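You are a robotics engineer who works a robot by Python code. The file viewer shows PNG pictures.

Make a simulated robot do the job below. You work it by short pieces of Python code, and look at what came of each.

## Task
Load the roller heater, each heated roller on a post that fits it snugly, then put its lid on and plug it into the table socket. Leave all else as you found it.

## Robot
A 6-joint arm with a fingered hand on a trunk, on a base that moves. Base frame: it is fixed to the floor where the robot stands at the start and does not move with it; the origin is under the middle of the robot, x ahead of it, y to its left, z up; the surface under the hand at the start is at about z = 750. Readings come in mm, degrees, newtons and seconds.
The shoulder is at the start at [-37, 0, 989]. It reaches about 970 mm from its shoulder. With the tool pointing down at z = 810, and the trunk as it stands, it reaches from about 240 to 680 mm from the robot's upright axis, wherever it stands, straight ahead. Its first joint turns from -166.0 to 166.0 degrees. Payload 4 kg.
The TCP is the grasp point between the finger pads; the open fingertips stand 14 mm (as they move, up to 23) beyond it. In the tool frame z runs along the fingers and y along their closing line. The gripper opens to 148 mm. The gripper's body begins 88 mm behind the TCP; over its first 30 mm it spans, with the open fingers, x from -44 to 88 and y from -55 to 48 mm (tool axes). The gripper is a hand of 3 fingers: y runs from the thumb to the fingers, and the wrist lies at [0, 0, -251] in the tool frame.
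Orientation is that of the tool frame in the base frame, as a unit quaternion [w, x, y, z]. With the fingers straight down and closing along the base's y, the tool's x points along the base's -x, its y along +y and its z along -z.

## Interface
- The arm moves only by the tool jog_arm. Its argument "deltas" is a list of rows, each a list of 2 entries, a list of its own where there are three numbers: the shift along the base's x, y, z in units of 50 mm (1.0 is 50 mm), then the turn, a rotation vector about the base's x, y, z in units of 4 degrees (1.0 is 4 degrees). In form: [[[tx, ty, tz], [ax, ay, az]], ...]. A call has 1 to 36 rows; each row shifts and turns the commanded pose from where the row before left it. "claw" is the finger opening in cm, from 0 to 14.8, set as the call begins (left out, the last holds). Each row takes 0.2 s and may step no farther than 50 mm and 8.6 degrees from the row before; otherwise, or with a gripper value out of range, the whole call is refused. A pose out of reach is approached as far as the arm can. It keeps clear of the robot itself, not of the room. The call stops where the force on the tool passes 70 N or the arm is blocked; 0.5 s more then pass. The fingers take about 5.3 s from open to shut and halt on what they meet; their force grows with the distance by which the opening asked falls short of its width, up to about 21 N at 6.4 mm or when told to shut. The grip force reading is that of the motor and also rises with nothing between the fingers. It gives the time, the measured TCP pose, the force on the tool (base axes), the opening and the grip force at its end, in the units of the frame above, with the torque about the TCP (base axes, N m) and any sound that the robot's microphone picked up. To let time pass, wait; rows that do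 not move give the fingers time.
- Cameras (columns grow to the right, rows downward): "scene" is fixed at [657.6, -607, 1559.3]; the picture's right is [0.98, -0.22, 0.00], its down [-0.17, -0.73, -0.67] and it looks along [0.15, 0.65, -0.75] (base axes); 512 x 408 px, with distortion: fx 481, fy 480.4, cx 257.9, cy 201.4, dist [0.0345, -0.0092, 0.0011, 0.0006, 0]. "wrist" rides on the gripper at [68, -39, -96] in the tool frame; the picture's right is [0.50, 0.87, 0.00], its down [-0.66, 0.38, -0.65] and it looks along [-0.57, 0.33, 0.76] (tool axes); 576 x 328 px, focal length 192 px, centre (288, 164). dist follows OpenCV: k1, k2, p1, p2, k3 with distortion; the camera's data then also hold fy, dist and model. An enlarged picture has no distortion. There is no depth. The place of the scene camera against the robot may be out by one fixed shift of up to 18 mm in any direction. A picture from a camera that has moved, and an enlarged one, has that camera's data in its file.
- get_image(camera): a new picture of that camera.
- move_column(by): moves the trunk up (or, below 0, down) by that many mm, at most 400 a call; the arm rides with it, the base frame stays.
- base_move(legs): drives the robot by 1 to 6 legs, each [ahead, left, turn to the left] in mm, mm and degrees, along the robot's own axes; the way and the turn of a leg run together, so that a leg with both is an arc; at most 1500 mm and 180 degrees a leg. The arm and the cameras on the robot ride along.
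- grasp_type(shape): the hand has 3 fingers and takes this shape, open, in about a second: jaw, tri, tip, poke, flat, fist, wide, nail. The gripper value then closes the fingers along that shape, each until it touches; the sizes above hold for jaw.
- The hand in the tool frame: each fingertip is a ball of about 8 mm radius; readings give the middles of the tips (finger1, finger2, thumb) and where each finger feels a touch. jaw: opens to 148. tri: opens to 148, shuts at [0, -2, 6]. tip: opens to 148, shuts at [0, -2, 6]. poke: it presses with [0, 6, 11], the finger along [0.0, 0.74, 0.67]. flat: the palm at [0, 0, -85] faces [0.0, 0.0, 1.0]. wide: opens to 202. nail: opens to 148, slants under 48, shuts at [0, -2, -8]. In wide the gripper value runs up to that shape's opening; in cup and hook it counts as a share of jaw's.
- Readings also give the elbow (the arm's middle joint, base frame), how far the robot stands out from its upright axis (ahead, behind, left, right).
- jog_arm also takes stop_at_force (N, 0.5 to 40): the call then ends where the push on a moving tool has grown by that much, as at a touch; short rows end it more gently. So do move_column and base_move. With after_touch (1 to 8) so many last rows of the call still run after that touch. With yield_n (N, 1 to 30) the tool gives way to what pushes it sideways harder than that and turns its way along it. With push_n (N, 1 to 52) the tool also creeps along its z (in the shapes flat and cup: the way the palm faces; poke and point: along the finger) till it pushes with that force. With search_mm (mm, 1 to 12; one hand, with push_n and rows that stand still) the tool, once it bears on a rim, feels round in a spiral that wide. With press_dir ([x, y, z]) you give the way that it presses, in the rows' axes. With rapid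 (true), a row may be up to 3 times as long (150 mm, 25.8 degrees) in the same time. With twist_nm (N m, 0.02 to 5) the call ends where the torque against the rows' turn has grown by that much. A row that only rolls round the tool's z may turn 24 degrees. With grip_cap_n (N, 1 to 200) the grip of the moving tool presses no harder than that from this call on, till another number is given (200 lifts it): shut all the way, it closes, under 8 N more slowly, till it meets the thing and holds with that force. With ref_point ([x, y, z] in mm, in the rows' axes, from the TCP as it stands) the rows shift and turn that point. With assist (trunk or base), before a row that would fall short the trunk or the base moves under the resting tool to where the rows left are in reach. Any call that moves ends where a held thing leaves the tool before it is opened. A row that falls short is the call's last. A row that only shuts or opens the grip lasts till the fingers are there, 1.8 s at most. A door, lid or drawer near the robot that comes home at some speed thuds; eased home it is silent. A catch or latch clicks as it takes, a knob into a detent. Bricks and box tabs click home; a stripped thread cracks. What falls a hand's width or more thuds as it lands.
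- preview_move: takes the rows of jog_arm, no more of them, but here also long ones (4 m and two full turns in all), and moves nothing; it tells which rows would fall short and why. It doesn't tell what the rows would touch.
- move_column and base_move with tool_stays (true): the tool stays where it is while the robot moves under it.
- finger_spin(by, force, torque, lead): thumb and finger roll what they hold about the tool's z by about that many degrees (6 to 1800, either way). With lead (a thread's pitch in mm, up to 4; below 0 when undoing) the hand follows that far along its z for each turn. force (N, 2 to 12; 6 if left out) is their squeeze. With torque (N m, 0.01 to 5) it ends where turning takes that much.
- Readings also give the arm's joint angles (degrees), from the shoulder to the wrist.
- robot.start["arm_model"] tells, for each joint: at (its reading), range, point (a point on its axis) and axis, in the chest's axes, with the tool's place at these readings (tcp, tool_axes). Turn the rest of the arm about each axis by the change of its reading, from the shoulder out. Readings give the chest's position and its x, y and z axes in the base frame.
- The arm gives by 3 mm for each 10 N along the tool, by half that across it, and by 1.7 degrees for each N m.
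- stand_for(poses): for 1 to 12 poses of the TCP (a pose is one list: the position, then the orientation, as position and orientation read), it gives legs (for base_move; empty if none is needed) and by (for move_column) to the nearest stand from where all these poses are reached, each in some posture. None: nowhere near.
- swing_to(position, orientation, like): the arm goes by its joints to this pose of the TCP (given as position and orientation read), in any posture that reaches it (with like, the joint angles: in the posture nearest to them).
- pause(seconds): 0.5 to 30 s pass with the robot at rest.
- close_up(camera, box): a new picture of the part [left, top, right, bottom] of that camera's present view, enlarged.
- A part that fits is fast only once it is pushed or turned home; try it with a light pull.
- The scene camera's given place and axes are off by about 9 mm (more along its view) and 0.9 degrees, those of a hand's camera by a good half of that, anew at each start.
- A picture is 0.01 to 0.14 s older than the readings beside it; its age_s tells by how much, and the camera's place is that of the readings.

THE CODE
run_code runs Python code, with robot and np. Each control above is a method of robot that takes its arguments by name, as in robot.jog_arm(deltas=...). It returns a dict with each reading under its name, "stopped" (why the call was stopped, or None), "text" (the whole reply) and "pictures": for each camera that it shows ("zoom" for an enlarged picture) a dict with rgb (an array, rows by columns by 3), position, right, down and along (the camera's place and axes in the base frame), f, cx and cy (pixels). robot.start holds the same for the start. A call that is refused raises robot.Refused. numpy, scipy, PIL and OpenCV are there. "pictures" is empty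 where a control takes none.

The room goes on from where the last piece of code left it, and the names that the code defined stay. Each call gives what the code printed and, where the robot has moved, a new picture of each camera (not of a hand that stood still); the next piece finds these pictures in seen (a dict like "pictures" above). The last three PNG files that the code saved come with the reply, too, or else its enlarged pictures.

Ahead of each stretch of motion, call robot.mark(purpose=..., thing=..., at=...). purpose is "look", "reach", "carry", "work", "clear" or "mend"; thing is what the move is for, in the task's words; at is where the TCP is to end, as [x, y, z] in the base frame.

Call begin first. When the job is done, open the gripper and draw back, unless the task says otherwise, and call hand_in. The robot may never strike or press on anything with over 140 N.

Request:
begin()

```text
The code runs in /workdir/runs/start0.
t: 0.0
position: [445.8, 223.0, 1009.6]
orientation: [0.0, 0.001, 1.0, 0.0]
ft_force: [0.4, 0.3, -0.5]
ft_torque: [0.03, -0.01, -0.03]
finger_gap: 147.8
gripper_force: 0.1
shape: jaw
fingertips: [[70.9, 40.3, 5.8], [-72.4, 41.1, 6.2], [0.3, -82.8, 6.4]]
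joint angles: [-28.0, 14.0, 0.0, 80.9, -5.6, 74.9, -61.0]
elbow: [144.8, 62.2, 1313.7]
trunk travel left (down, up): [-138.0, 179.0]
robot x, y, heading: [0.5, 5.7, -0.2]
stands out: [529.0, 317.0, 366.0, 260.0]
chest position: [-65.5, 0.4, 995.3]
chest axes: [[0.9797, 0.0, -0.2005], [0.0, 1.0, 0.0], [0.2005, 0.0, 0.9797]]
at 0 s; pictures: scene, wrist
```

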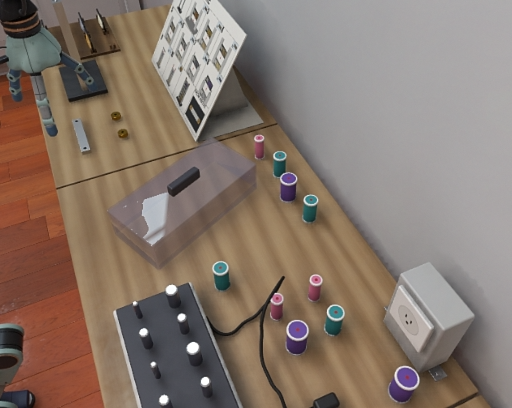

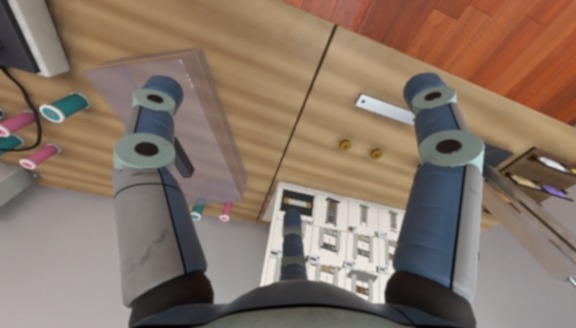

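```python
from PIL import Image
import json
s=robot.start
for k,v in s.items():
    if k!='pictures': print(k, v)
for k,p in s['pictures'].items():
    print(k,{a:b for a,b in p.items() if a!='rgb'})
r=robot.close_up(camera='scene',box=[100,250,300,408])
print({a:b for a,b in r['pictures']['zoom'].items() if a!='rgb'}, r['pictures']['zoom']['rgb'].shape)
r=robot.close_up(camera='scene',box=[250,230,480,408])
r=robot.close_up(camera='scene',box=[100,110,330,290])
```

```text
stopped None
text t: 0.0
position: [445.8, 223.0, 1009.6]
orientation: [0.0, 0.001, 1.0, 0.0]
ft_force: [0.4, 0.3, -0.5]
ft_torque: [0.03, -0.01, -0.03]
finger_gap: 147.8
gripper_force: 0.1
shape: jaw
fingertips: [[70.9, 40.3, 5.8], [-72.4, 41.1, 6.2], [0.3, -82.8, 6.4]]
joint angles: [-28.0, 14.0, 0.0, 80.9, -5.6, 74.9, -61.0]
elbow: [144.8, 62.2, 1313.7]
trunk travel left (down, up): [-138.0, 179.0]
robot x, y, heading: [0.5, 5.7, -0.2]
stands out: [529.0, 317.0, 366.0, 260.0]
chest position: [-65.5, 0.4, 995.3]
chest axes: [[0.9797, 0.0, -0.2005], [0.0, 1.0, 0.0], [0.2005, 0.0, 0.9797]]
t 0.0
position [445.8, 223.0, 1009.6]
orientation [0.0, 0.001, 1.0, 0.0]
ft_force [0.4, 0.3, -0.5]
ft_torque [0.03, -0.01, -0.03]
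finger_gap 147.8
gripper_force 0.1
shape jaw
fingertips [[70.9, 40.3, 5.8], [-72.4, 41.1, 6.2], [0.3, -82.8, 6.4]]
joint angles [-28.0, 14.0, 0.0, 80.9, -5.6, 74.9, -61.0]
elbow [144.8, 62.2, 1313.7]
trunk travel left (down, up) [-138.0, 179.0]
robot x, y, heading [0.5, 5.7, -0.2]
stands out [529.0, 317.0, 366.0, 260.0]
chest position [-65.5, 0.4, 995.3]
chest axes [[0.9797, 0.0, -0.2005], [0.0, 1.0, 0.0], [0.2005, 0.0, 0.9797]]
arm_model {'at': [-27.98, 13.98, 0.0, 80.92, -5.59, 74.92, -61.05], 'range': [[-164.0, 164.0], [-84.0, 118.0], [0.0, 0.0], [2.0, 147.0], [-164.0, 164.0], [-115.0, 115.0], [-172.0, 172.0]], 'point': [[30.0, 0.0, -167.5], [30.0, 0.0, 0.0], [54.0, 12.7, 109.0], [142.5, 59.7, 354.1], [242.6, 112.9, 382.6], [449.4, 222.8, 362.5], [463.5, 222.8, 293.9]], 'axis': [[0.0, 0.0, -1.0], [-0.4691, 0.8831, 0.0], [0.0, 0.0, 0.0], [-0.4691, 0.8831, 0.0], [0.8799, 0.4674, -0.0853], [-0.4742, 0.875, -0.0971], [0.2006, 0.0, -0.9797]], 'slides': [False, False, False, False, False, False, False], 'tcp': [499.7, 222.8, 116.9], 'tool_axes': [[-0.9797, 0.0001, -0.2006], [0.0001, 1.0, 0.0], [0.2006, 0.0, -0.9797]]}
scene {'position': array([ 657.6, -607. , 1559.3]), 'right': array([ 0.9752, -0.2212,  0.    ]), 'down': array([-0.165 , -0.7275, -0.6659]), 'along': array([ 0.1473,  0.6494, -0.746 ]), 'f': 481.0, 'cx': 257.9, 'cy': 201.4, 'fy': 480.4, 'dist': array([ 0.0345, -0.0092,  0.0011,  0.0006,  0.    ]), 'model': 'radial', 'age_s': 0.022}
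wrist {'position': array([ 378.7,  183.6, 1104.8]), 'right': array([-0.4999,  0.8662, -0.0011]), 'down': array([0.655 , 0.3789, 0.6537]), 'along': array([ 0.5666,  0.326 , -0.7567]), 'f': 191.7, 'cx': 288.0, 'cy': 164.0, 'age_s': 0.036}
{'position': array([ 657.6, -607. , 1559.3]), 'right': array([ 0.9752, -0.2212,  0.    ]), 'down': array([-0.165 , -0.7275, -0.6659]), 'along': array([ 0.1473,  0.6494, -0.746 ]), 'f': 1235.2, 'cx': 403.8, 'cy': -121.0, 'age_s': 0.022} (410, 512, 3)
at 0 s; pictures: 002_zoom.png, 003_zoom.png, 004_zoom.png
```

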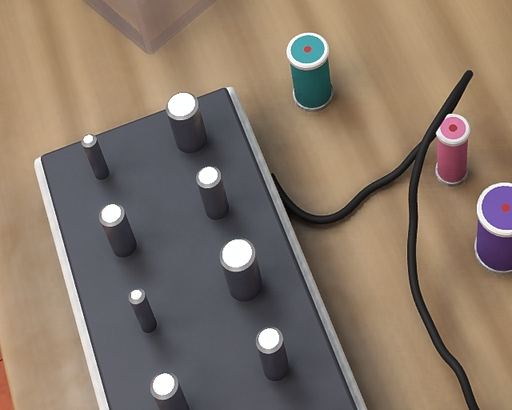

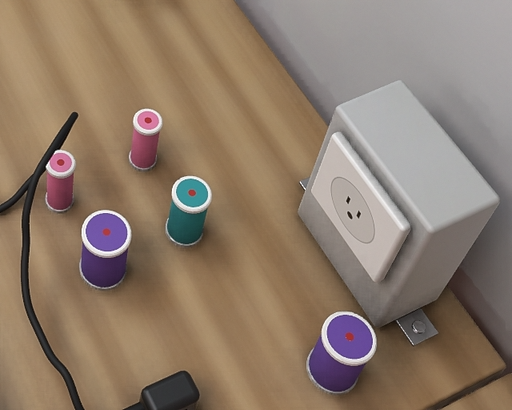

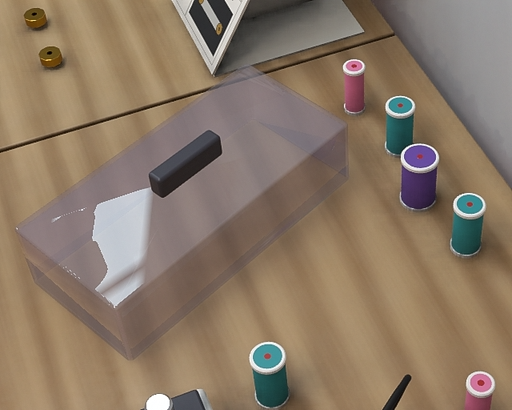

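```python
import cv2
from scipy.spatial.transform import Rotation as R
def ray(p,u,v):
    x=(u-p['cx'])/p['f']; y=(v-p['cy'])/p.get('fy',p['f'])
    if 'dist' in p and p.get('dist') is not None:
        K=np.array([[p['f'],0,p['cx']],[0,p.get('fy',p['f']),p['cy']],[0,0,1]])
        x,y=cv2.undistortPoints(np.array([[[u,v]]],float),K,np.array(p['dist'])).ravel()
    d=x*np.array(p['right'])+y*np.array(p['down'])+np.array(p['along'])
    return np.array(p['position'],float),d/np.linalg.norm(d)
def onz(p,u,v,z):
    o,d=ray(p,u,v); return o+d*(z-o[2])/d[2]
def proj(p,P):
    P=np.atleast_2d(np.array(P,float))-np.array(p['position'])
    x=P@np.array(p['right']);y=P@np.array(p['down']);z=P@np.array(p['along'])
    x=x/z;y=y/z
    if 'dist' in p and p.get('dist') is not None:
        k1,k2,p1,p2,k3=p['dist'];r2=x*x+y*y;k=1+k1*r2+k2*r2*r2
        x,y=x*k+2*p1*x*y+p2*(r2+2*x*x),y*k+p1*(r2+2*y*y)+2*p2*x*y
    return np.c_[p['cx']+p['f']*x,p['cy']+p.get('fy',p['f'])*y]
def zoom(cam,box):
    return robot.close_up(camera=cam,box=list(box))['pictures']['zoom']
def save(name,ims,scale=1):
    if not isinstance(ims,list): ims=[ims]
    ims=[i['rgb'] if isinstance(i,dict) else i for i in ims]
    h=max(i.shape[0] for i in ims)
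    im=np.hstack([np.pad(i,((0,h-i.shape[0]),(0,0),(0,0))) for i in ims])
    if scale!=1: im=cv2.resize(im,None,fx=scale,fy=scale,interpolation=cv2.INTER_CUBIC)
    Image.fromarray(im).save(name)
S0=robot.start['pictures']['scene']; W0=robot.start['pictures']['wrist']
Z1=zoom('scene',[235,130,345,230]); Z2=zoom('scene',[255,265,365,365]); Z3=zoom('scene',[365,290,465,408])
save('a.png',Z1,2);save('b.png',Z2,2);save('c.png',Z3,2)
for z in (Z1,Z2,Z3): print(z['rgb'].shape,z['f'],z['cx'],z['cy'])
```

```text
(410, 512, 3) 1968.2 124.8 292.3
(410, 512, 3) 1979.5 42.1 -261.1
(410, 512, 3) 1682.6 -288.9 -307.5
at 0 s; pictures: a.png, b.png, c.png
```

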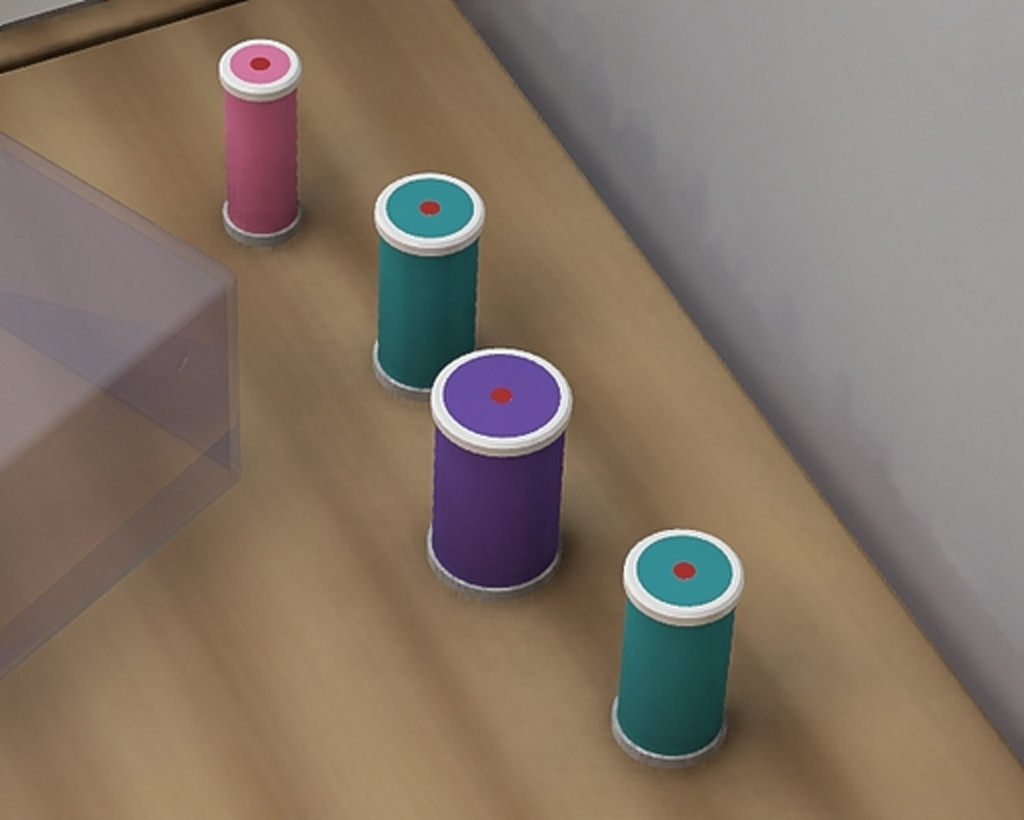

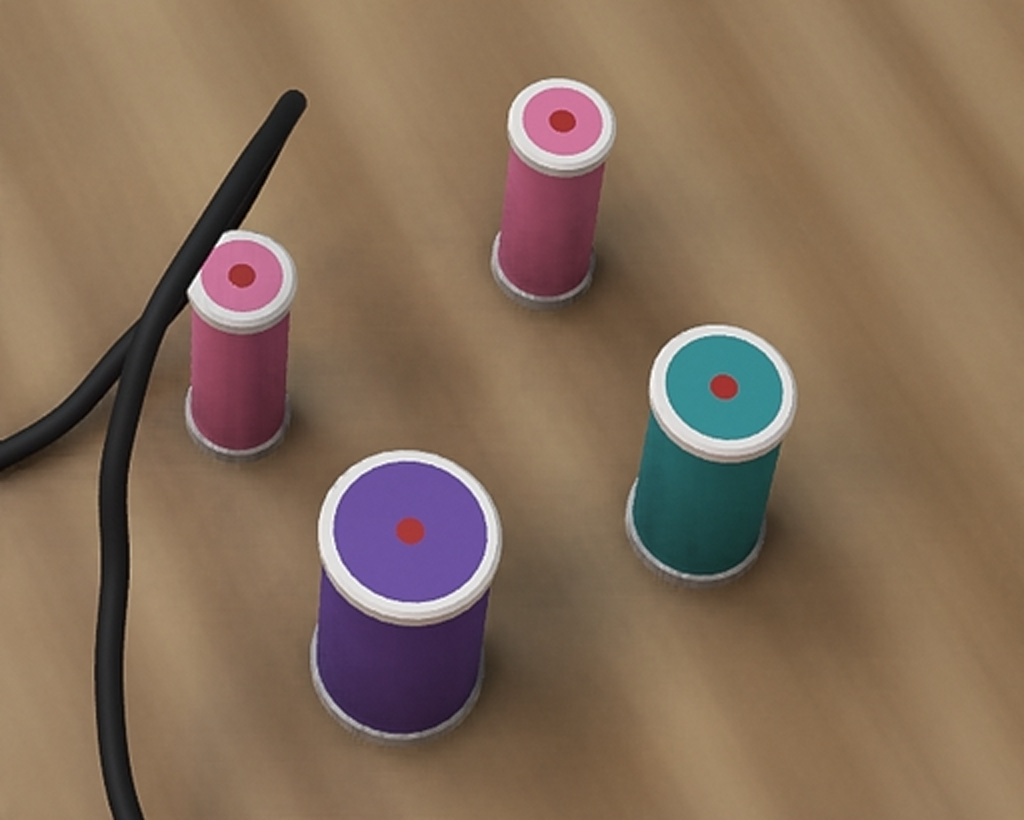

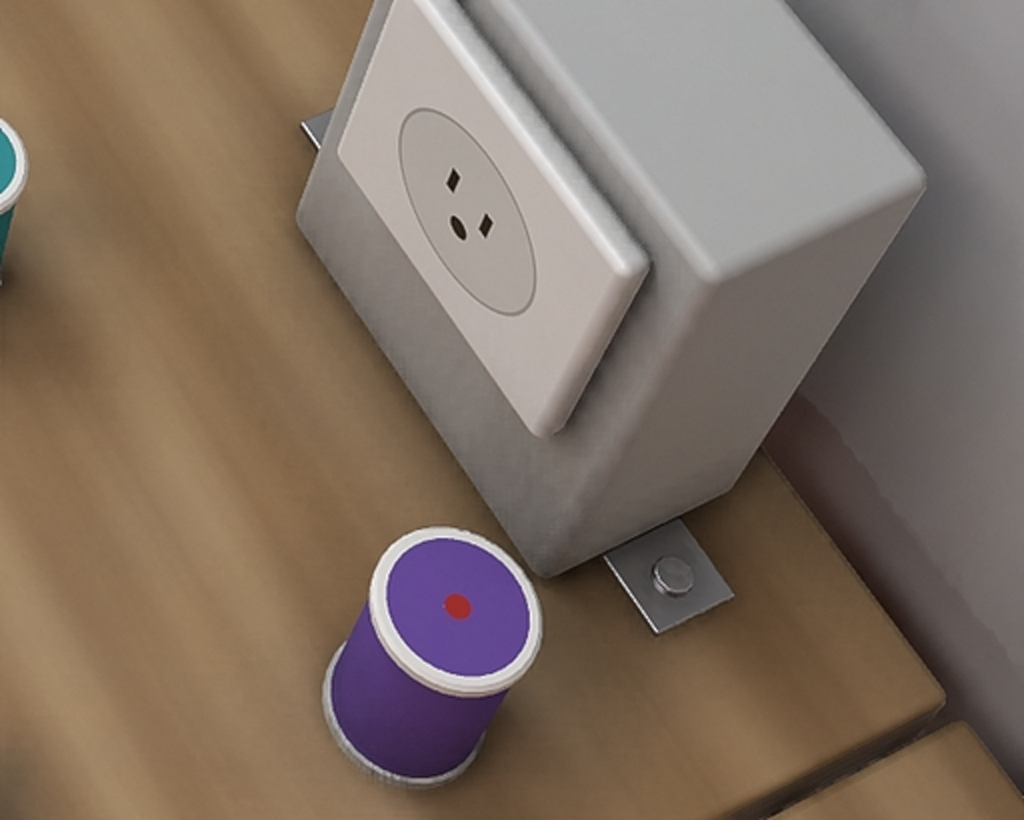

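```python
# tops (2x zoom pixels) and bottom centres
R_={'p1':(Z1,(260,64),(262,217)),'t1':(Z1,(430,208),(426,362)),'v1':(Z1,(501,396),(495,549)),'t2':(Z1,(684,571),(669,724)),
'p2':(Z2,(562,121),(543,266)),'p3':(Z2,(242,276),(238,415)),'t3':(Z2,(724,387),(696,522)),'v2':(Z2,(410,531),(398,664)),'v3':(Z3,(458,607),(405,706))}
for k,(z,t,b) in R_.items():
    B=onz(z,b[0]/2,b[1]/2,750)
    o,d=ray(z,t[0]/2,t[1]/2)
    s_=np.dot(B[:2]-o[:2],d[:2])/np.dot(d[:2],d[:2]); T=o+s_*d
    print(k,B.round(1),T.round(1))
Wa=zoom('wrist',[0,0,200,220]);Wb=zoom('wrist',[70,30,290,240])
Z4=zoom('scene',[105,255,265,408])
save('a.png',Wa,2);save('b.png',Wb,2);save('c.png',Z4,2)
```

```text
p1 [853.8 241.1 750. ] [853.1 241.3 810.2]
t1 [886.5 170.6 750. ] [885.6 170.9 810.6]
v1 [886.8  95.4 750. ] [885.7  95.7 810.5]
t2 [915.6  24.  750. ] [914.7  24.4 811. ]
p2 [ 867.1 -165.8  750. ] [ 866.1 -165.4  811.5]
p3 [ 788.5 -187.3  750. ] [ 787.6 -187.1  810.9]
t3 [ 881.1 -235.3  750. ] [ 880.2 -234.7  810. ]
v2 [ 807.5 -252.7  750. ] [ 806.5 -252.3  811.1]
v3 [ 952.7 -366.6  750. ] [ 952.2 -366.   808.5]
at 0 s; pictures: a.png, b.png, c.png
```

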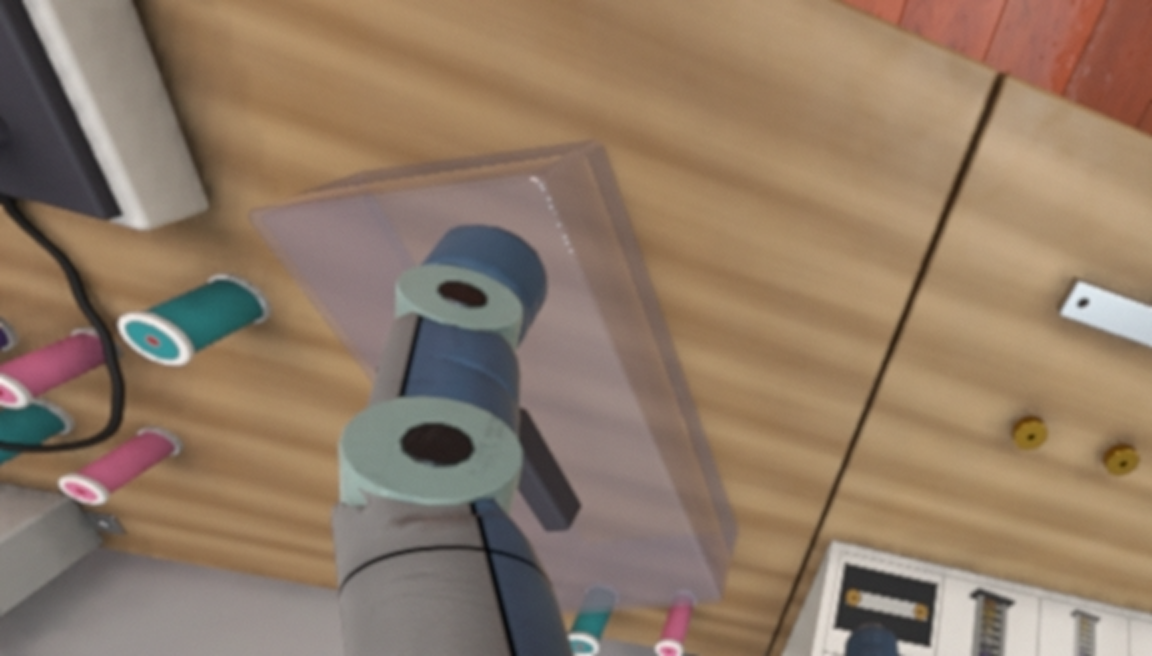

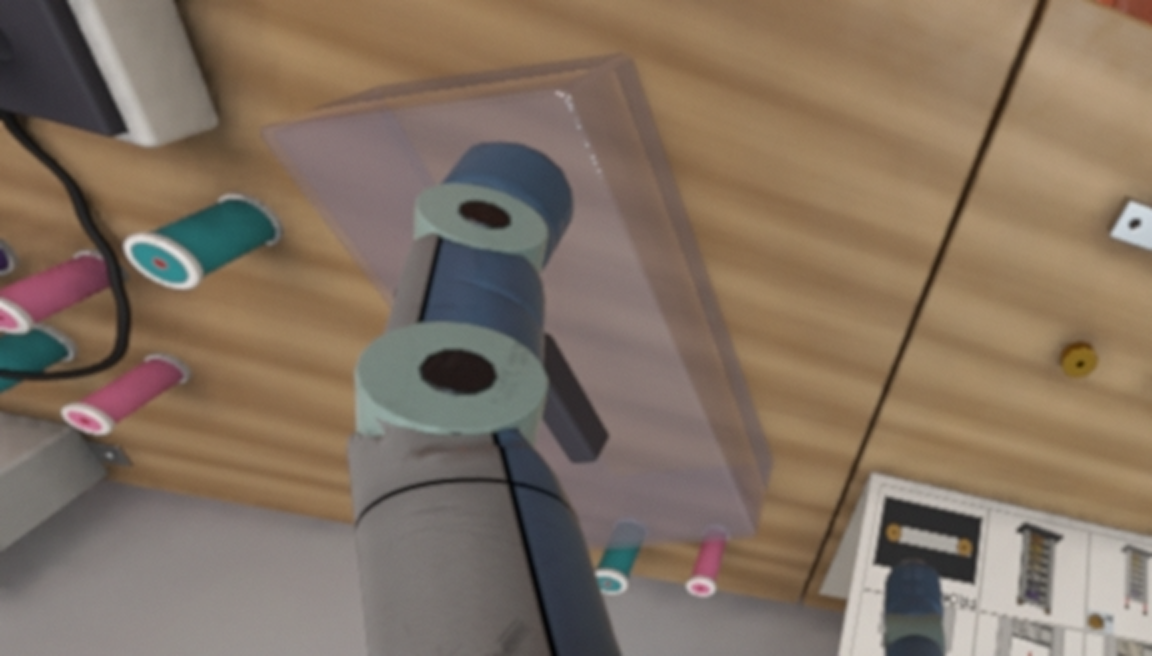

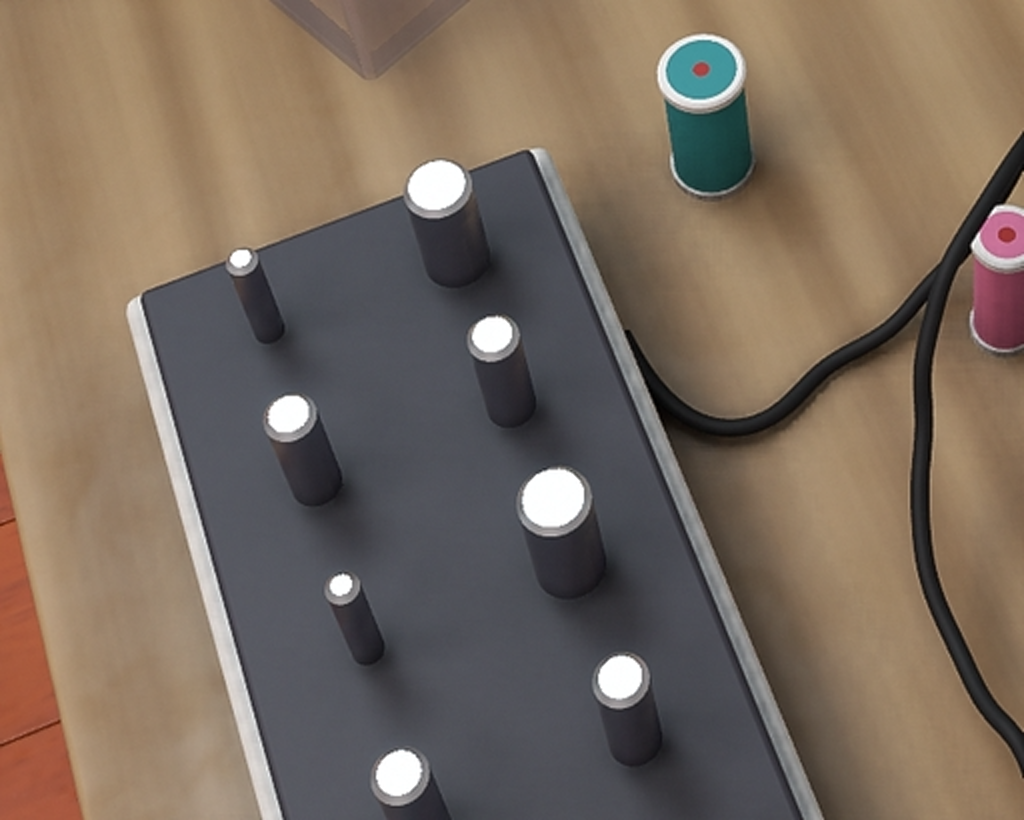

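```python
def tri(obs):
    A=np.zeros((3,3));b=np.zeros(3)
    rs=[ray(*o) for o in obs]
    for o,d in rs:
        M=np.eye(3)-np.outer(d,d);A+=M;b+=M@o
    P=np.linalg.solve(A,b)
    return P,[float(np.linalg.norm(np.cross(P-o,d)).round(1)) for o,d in rs]
print('t4',tri([(Z4,701/2,69/2),(Wa,152/2,341/2)]), onz(Z4,701/2,69/2,810),onz(Wa,152/2,341/2,810))
print('p2',tri([(Z2,562/2,121/2),(Wb,85/2,421/2)]))
print('p1',tri([(Z1,260/2,64/2),(Wb,702/2,588/2)]))
print('t1',tri([(Z1,430/2,208/2),(Wb,609/2,584/2)]))
print('heater corner',tri([(Z4,530/2,151/2),(Wa,116/2,217/2)]))
print('heater foot',onz(Wa,207/2,207/2,750))
print('table edge',onz(S0,57,190,750),onz(S0,104,406,750),onz(S0,30,60,750), onz(S0,478,394,750),onz(S0,277,123,750))
for t,b in [((241,259),(269,330)),((437,186),(458,260)),((289,414),(317,482)),((492,334),(511,404)),((341,585),(367,650)),((553,497),(570,565)),((399,773),None),((620,677),(635,740))]:
    T=onz(Z4,t[0]/2,t[1]/2,840)
    if b:
        o,d=ray(Z4,b[0]/2,b[1]/2); s_=np.dot(T[:2]-o[:2],d[:2])/np.dot(d[:2],d[:2]); print(T.round(1),(o+s_*d).round(1))
    else: print(T.round(1))
q=[0,0,1,0]
for P in ([[853,241,800],[952,-366,800],[540,-200,900]],[[853,241,800],[915,24,800],[540,-200,900]],[[952,-366,800],[540,-400,900]]):
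    print(robot.stand_for(poses=[p+q for p in P])['text'])
Z5=zoom('scene',[0,280,140,408]);Z6=zoom('scene',[0,0,140,150]);Z7=zoom('scene',[270,345,360,408])
save('a.png',Z5,2);save('b.png',Z6,2);save('c.png',Z7,2)
```

```text
t4 (array([704.82552849, -92.25374719, 803.03986576]), [4.3, 4.3]) [ 700.97853866 -100.2857422   810.        ] [702.37090787 -85.24304458 810.        ]
p2 (array([ 871.99822733, -156.85287045,  803.53636439]), [4.5, 4.5])
p1 (array([858.14818722, 258.18294699, 801.28804016]), [4.9, 4.9])
t1 (array([891.2820283 , 186.14453325, 802.11154065]), [4.9, 4.9])
heater corner (array([ 641.49212709, -105.53555332,  790.89769251]), [3.2, 3.2])
heater foot [646.45623988 -95.73267585 750.        ]
table edge [375.95631823 233.8879982  750.        ] [ 475.10176958 -281.60259633  750.        ] [271.86376257 810.64256877 750.        ] [1076.52962133 -397.12834429  750.        ] [927.92328764 357.10559109 750.        ]
[ 546.8 -158.7  840. ] [ 547.2 -158.6  794.2]
[ 609.4 -145.9  840. ] [ 610.1 -145.9  793.1]
[ 557.9 -214.9  840. ] [ 558.5 -214.8  793.6]
[ 620.3 -202.   840. ] [ 620.9 -201.9  793.7]
[ 568.9 -271.5  840. ] [ 569.1 -271.5  792.9]
[ 631.5 -258.5  840. ] [ 631.9 -258.5  792.4]
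[ 580.  -328.1  840. ]
[ 642.7 -315.4  840. ] [ 643.2 -315.4  792.2]
legs: None
by: None
legs: [[300.0, -75.0, 0.0]]
by: 100.0
legs: [[375.0, -150.0, 0.0]]
by: 0.0
at 0 s; pictures: scene, wrist, a.png, b.png, c.png
```

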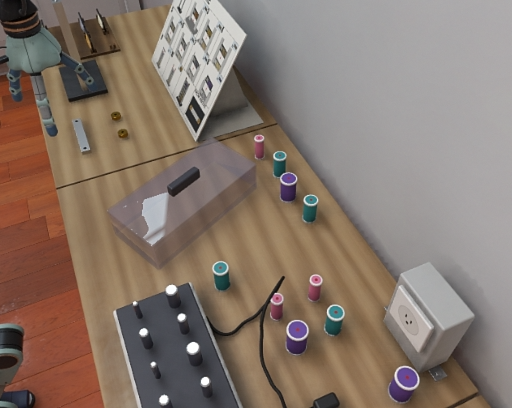

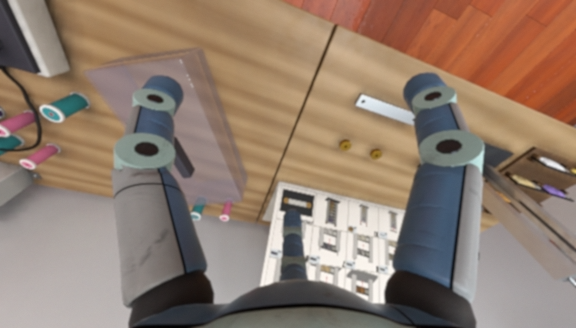

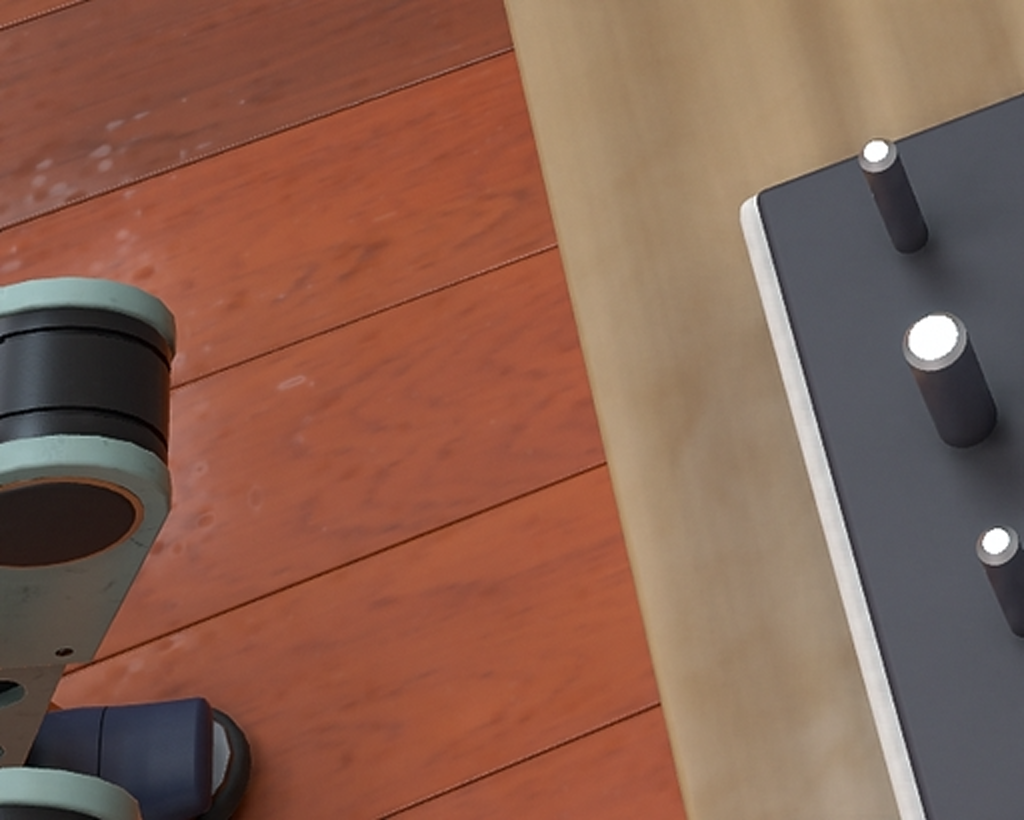

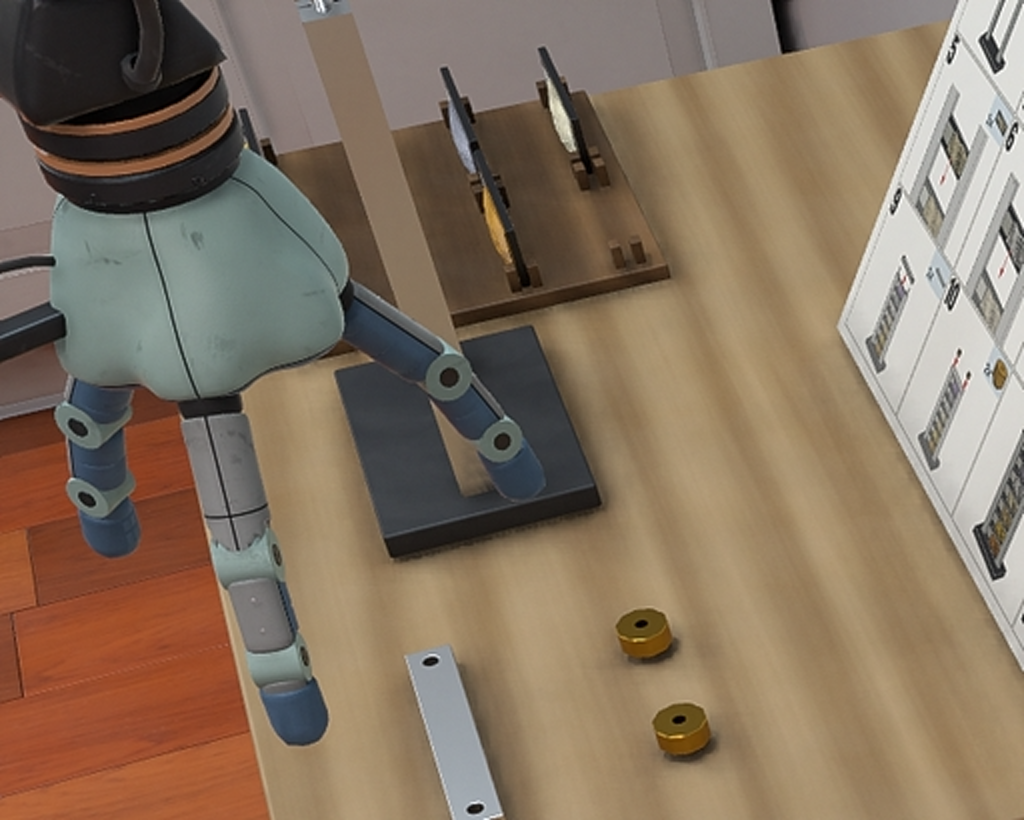

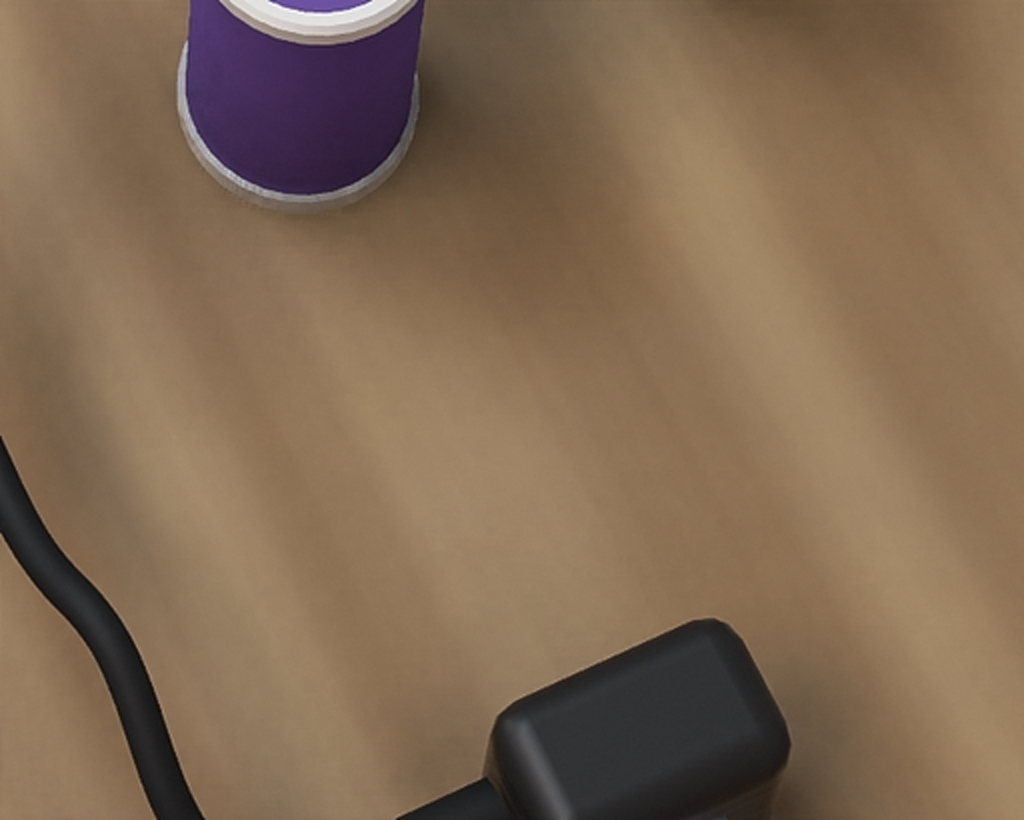

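```python
def ony(p,u,v,y):
    o,d=ray(p,u,v); return o+d*(y-o[1])/d[1]
print('wheel front',onz(Z5,250/2,765/2,70), 'wheel mod',onz(Z5,200/2,700/2,200))
for y in (-60,-80,-100): print('knee cap',ony(Z5,55/2,522/2,y), 'far', ony(Z5,175/2,325/2,-y),'near',ony(Z5,170/2,500/2,y))
th=np.radians(11); nT=np.array([np.cos(th),np.sin(th),0]); mT=np.array([-np.sin(th),np.cos(th),0])
for P in ([[700,0,800]],[[750,0,800]],[[800,0,800]],[[900,0,800]],[[858,255,795],[891,185,795],[921,35,795],[550,-150,830],[550,-150,900]],[[957,-360,795],[885,-228,795],[590,-380,830],[590,-380,900]]):
    print(P,robot.stand_for(poses=[p+q for p in P])['text'].replace('\n',' '))
print(robot.preview_move(deltas=[[[6,-6,-4],[0,0,0]]])['text'])
print(robot.preview_move(deltas=[[[5.2,-6.3,-4],[0,0,0]]])['text'])
print('seam',onz(S0,57,190,750)@mT,onz(S0,478,394,750)@mT, onz(S0,57,190,750)@nT,onz(S0,478,394,750)@nT)
Wc=zoom('wrist',[376,0,576,200]);save('a.png',Wc,2)
```

```text
wheel front [121.69757232  56.03928643  70.        ] wheel mod [145.04881996  32.08151622 200.        ]
knee cap [224.80927253 -60.         551.52541428] far [222.55891521  60.         463.138251  ] near [261.50494222 -60.         550.60077868]
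knee cap [240.63343075 -80.         588.37274831] far [209.51420502  80.         430.26983274] near [275.98739406 -80.         587.48192022]
knee cap [ 256.45758898 -100.          625.22008234] far [196.46949483 100.         397.40141448] near [ 290.4698459  -100.          624.36306177]
[[700, 0, 800]] legs: [[225.0, 0.0, 0.0]] by: 0.0
[[750, 0, 800]] legs: [[225.0, 0.0, 0.0]] by: 0.0
[[800, 0, 800]] legs: [[300.0, -75.0, 0.0]] by: 0.0
[[900, 0, 800]] legs: [[375.0, -150.0, 0.0]] by: 0.0
[[858, 255, 795], [891, 185, 795], [921, 35, 795], [550, -150, 830], [550, -150, 900]] legs: [[300.0, -75.0, 0.0]] by: 100.0
[[957, -360, 795], [885, -228, 795], [590, -380, 830], [590, -380, 900]] legs: [[375.0, -150.0, 0.0]] by: 0.0
would fall short: row 1 (row 1: the arm is stretched; short by 105.0 mm and 0.0 degrees; no clear posture reaches the last pose from here; it does with the base 200.0 mm ahead and 0.0 to the left; it does with the tool turned by [0.0, -30.0, 0.0] degrees about the base axes; with assist the robot looks for a place from which the rows are in reach)
fingertips at the last pose, as now bent (base frame): [[676.0, -36.0, 803.0], [818.0, -36.0, 803.0], [747.0, -159.0, 803.0]]
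would fall short: row 1 (row 1: the arm is stretched; short by 45.0 mm and 0.0 degrees; no clear posture reaches the last pose from here; it does with the base 100.0 mm ahead and 0.0 to the left; it does with the tool turned by [0.0, -30.0, 0.0] degrees about the base axes; with assist the robot looks for a place from which the rows are in reach)
fingertips at the last pose, as now bent (base frame): [[636.0, -51.0, 803.0], [778.0, -51.0, 803.0], [707.0, -174.0, 803.0]]
seam 157.85496952758163 -595.2435136079065 413.67687572797655 980.9750796779592
at 0 s; pictures: scene, wrist, a.png
```

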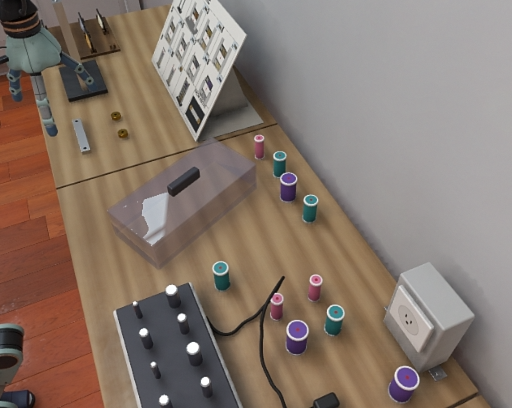

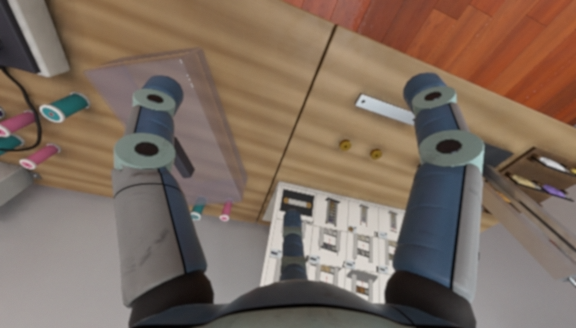

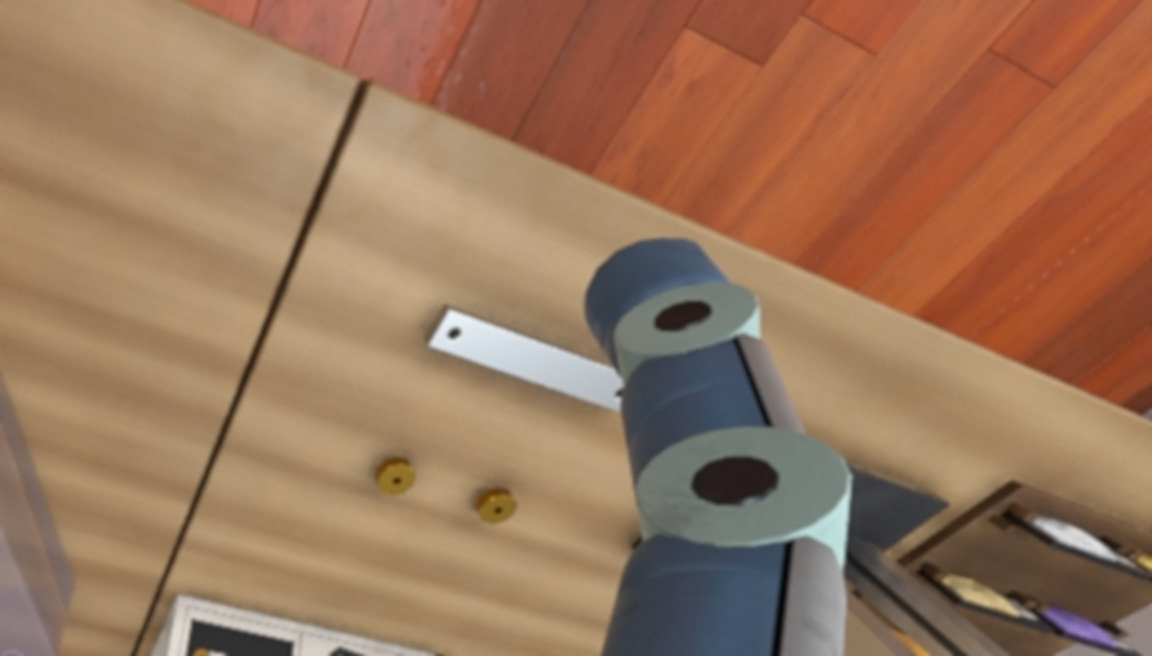

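```python
LOG=[]
def keep(r,tag):
    w=r['pictures'].get('wrist') if r.get('pictures') else None
    LOG.append(dict(tag=tag,r=r))
    global last
    last=r
    print(tag,'|',' | '.join(l for l in r['text'].split('\n') if not l.startswith(('elbow','chest axes','stands out','shape'))))
    return r
robot.mark(purpose='reach',thing='heated rollers',at=[437,90,1010])
r=keep(robot.base_move(legs=[[21,-217,11]]),'lineup')
print(r['text'])
W1=robot.get_image(camera='wrist')['pictures']['wrist']
save('a.png',W1,2)
```

```text
lineup | t: 2.6 | position: [439.5, 83.2, 1009.2] | orientation: [0.001, -0.09, 0.996, 0.0] | ft_force: [-0.4, 0.3, 0.0] | ft_torque: [0.0, -0.02, 0.04] | finger_gap: 147.8 | gripper_force: 0.1 | fingertips: [[70.9, 40.3, 5.8], [-72.4, 41.1, 6.2], [0.3, -82.8, 6.4]] | joint angles: [-28.0, 14.0, 0.0, 80.9, -5.6, 74.9, -61.0] | trunk travel left (down, up): [-138.0, 179.0] | robot x, y, heading: [41.4, -214.4, 10.2] | chest position: [-25.3, -227.6, 994.9]
t: 2.6
position: [439.5, 83.2, 1009.2]
orientation: [0.001, -0.09, 0.996, 0.0]
ft_force: [-0.4, 0.3, 0.0]
ft_torque: [0.0, -0.02, 0.04]
finger_gap: 147.8
gripper_force: 0.1
shape: jaw
fingertips: [[70.9, 40.3, 5.8], [-72.4, 41.1, 6.2], [0.3, -82.8, 6.4]]
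joint angles: [-28.0, 14.0, 0.0, 80.9, -5.6, 74.9, -61.0]
elbow: [171.1, -132.4, 1311.8]
trunk travel left (down, up): [-138.0, 179.0]
robot x, y, heading: [41.4, -214.4, 10.2]
stands out: [529.0, 317.0, 366.0, 260.0]
chest position: [-25.3, -227.6, 994.9]
chest axes: [[0.964, 0.1745, -0.2006], [-0.1782, 0.984, -0.0003], [0.1973, 0.0361, 0.9797]]
at 3 s; pictures: scene, wrist, a.png
```

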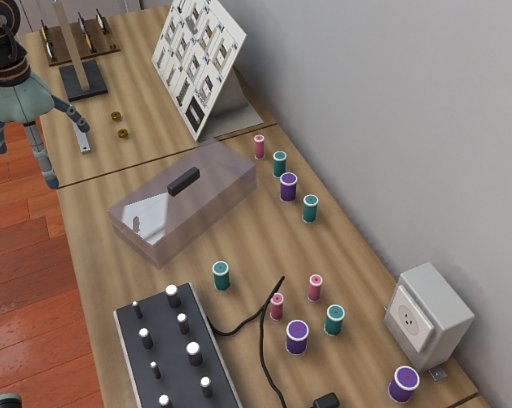

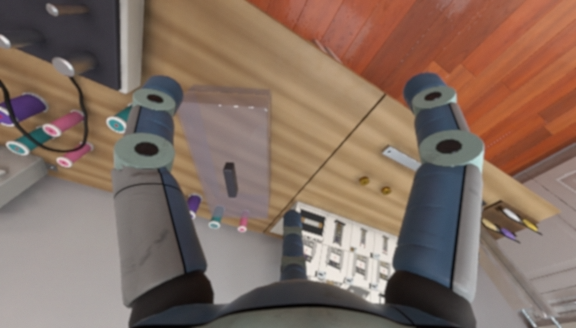

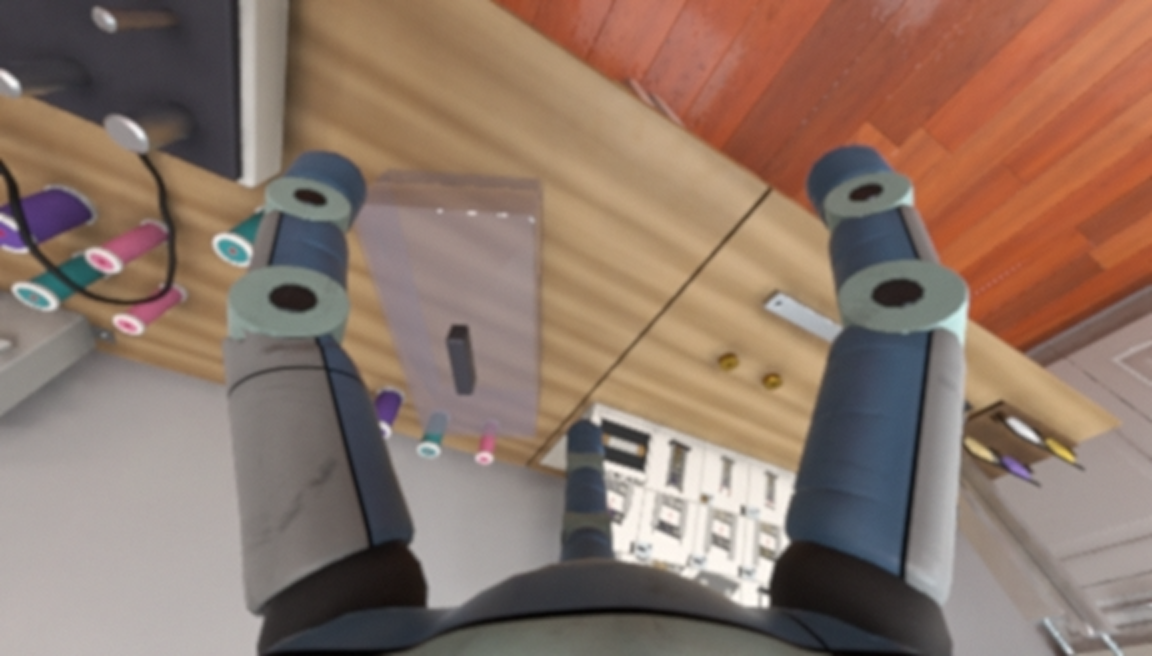

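```python
Wd=zoom('wrist',[270,10,400,100]);save('a.png',Wd,2)
def nm(P): return np.array([P@nT,P@mT,P[2]]).round(1)
print('leg feet',nm(onz(W1,632/2,82/2,0)),nm(onz(W1,654/2,94/2,0)))
print('edge',nm(onz(W1,495/2,0,750)),nm(onz(W1,770/2,187/2,750)),nm(onz(W1,1120/2,425/2,750)),'floor at edge',nm(onz(W1,495/2,0,0)))
S1=seen['scene']
Z8=zoom('scene',[0,348,75,408]);save('b.png',Z8,2)
We=zoom('wrist',[0,0,180,200]);save('c.png',We,2)
```

```text
leg feet [448.9 155.9   0. ] [443.1 218.3   0. ]
edge [408.1 -89.6 750. ] [407.4 182.3 750. ] [405.4 950.6 750. ] floor at edge [ 469.3 -193.4    0. ]
at 3 s; pictures: a.png, b.png, c.png
```

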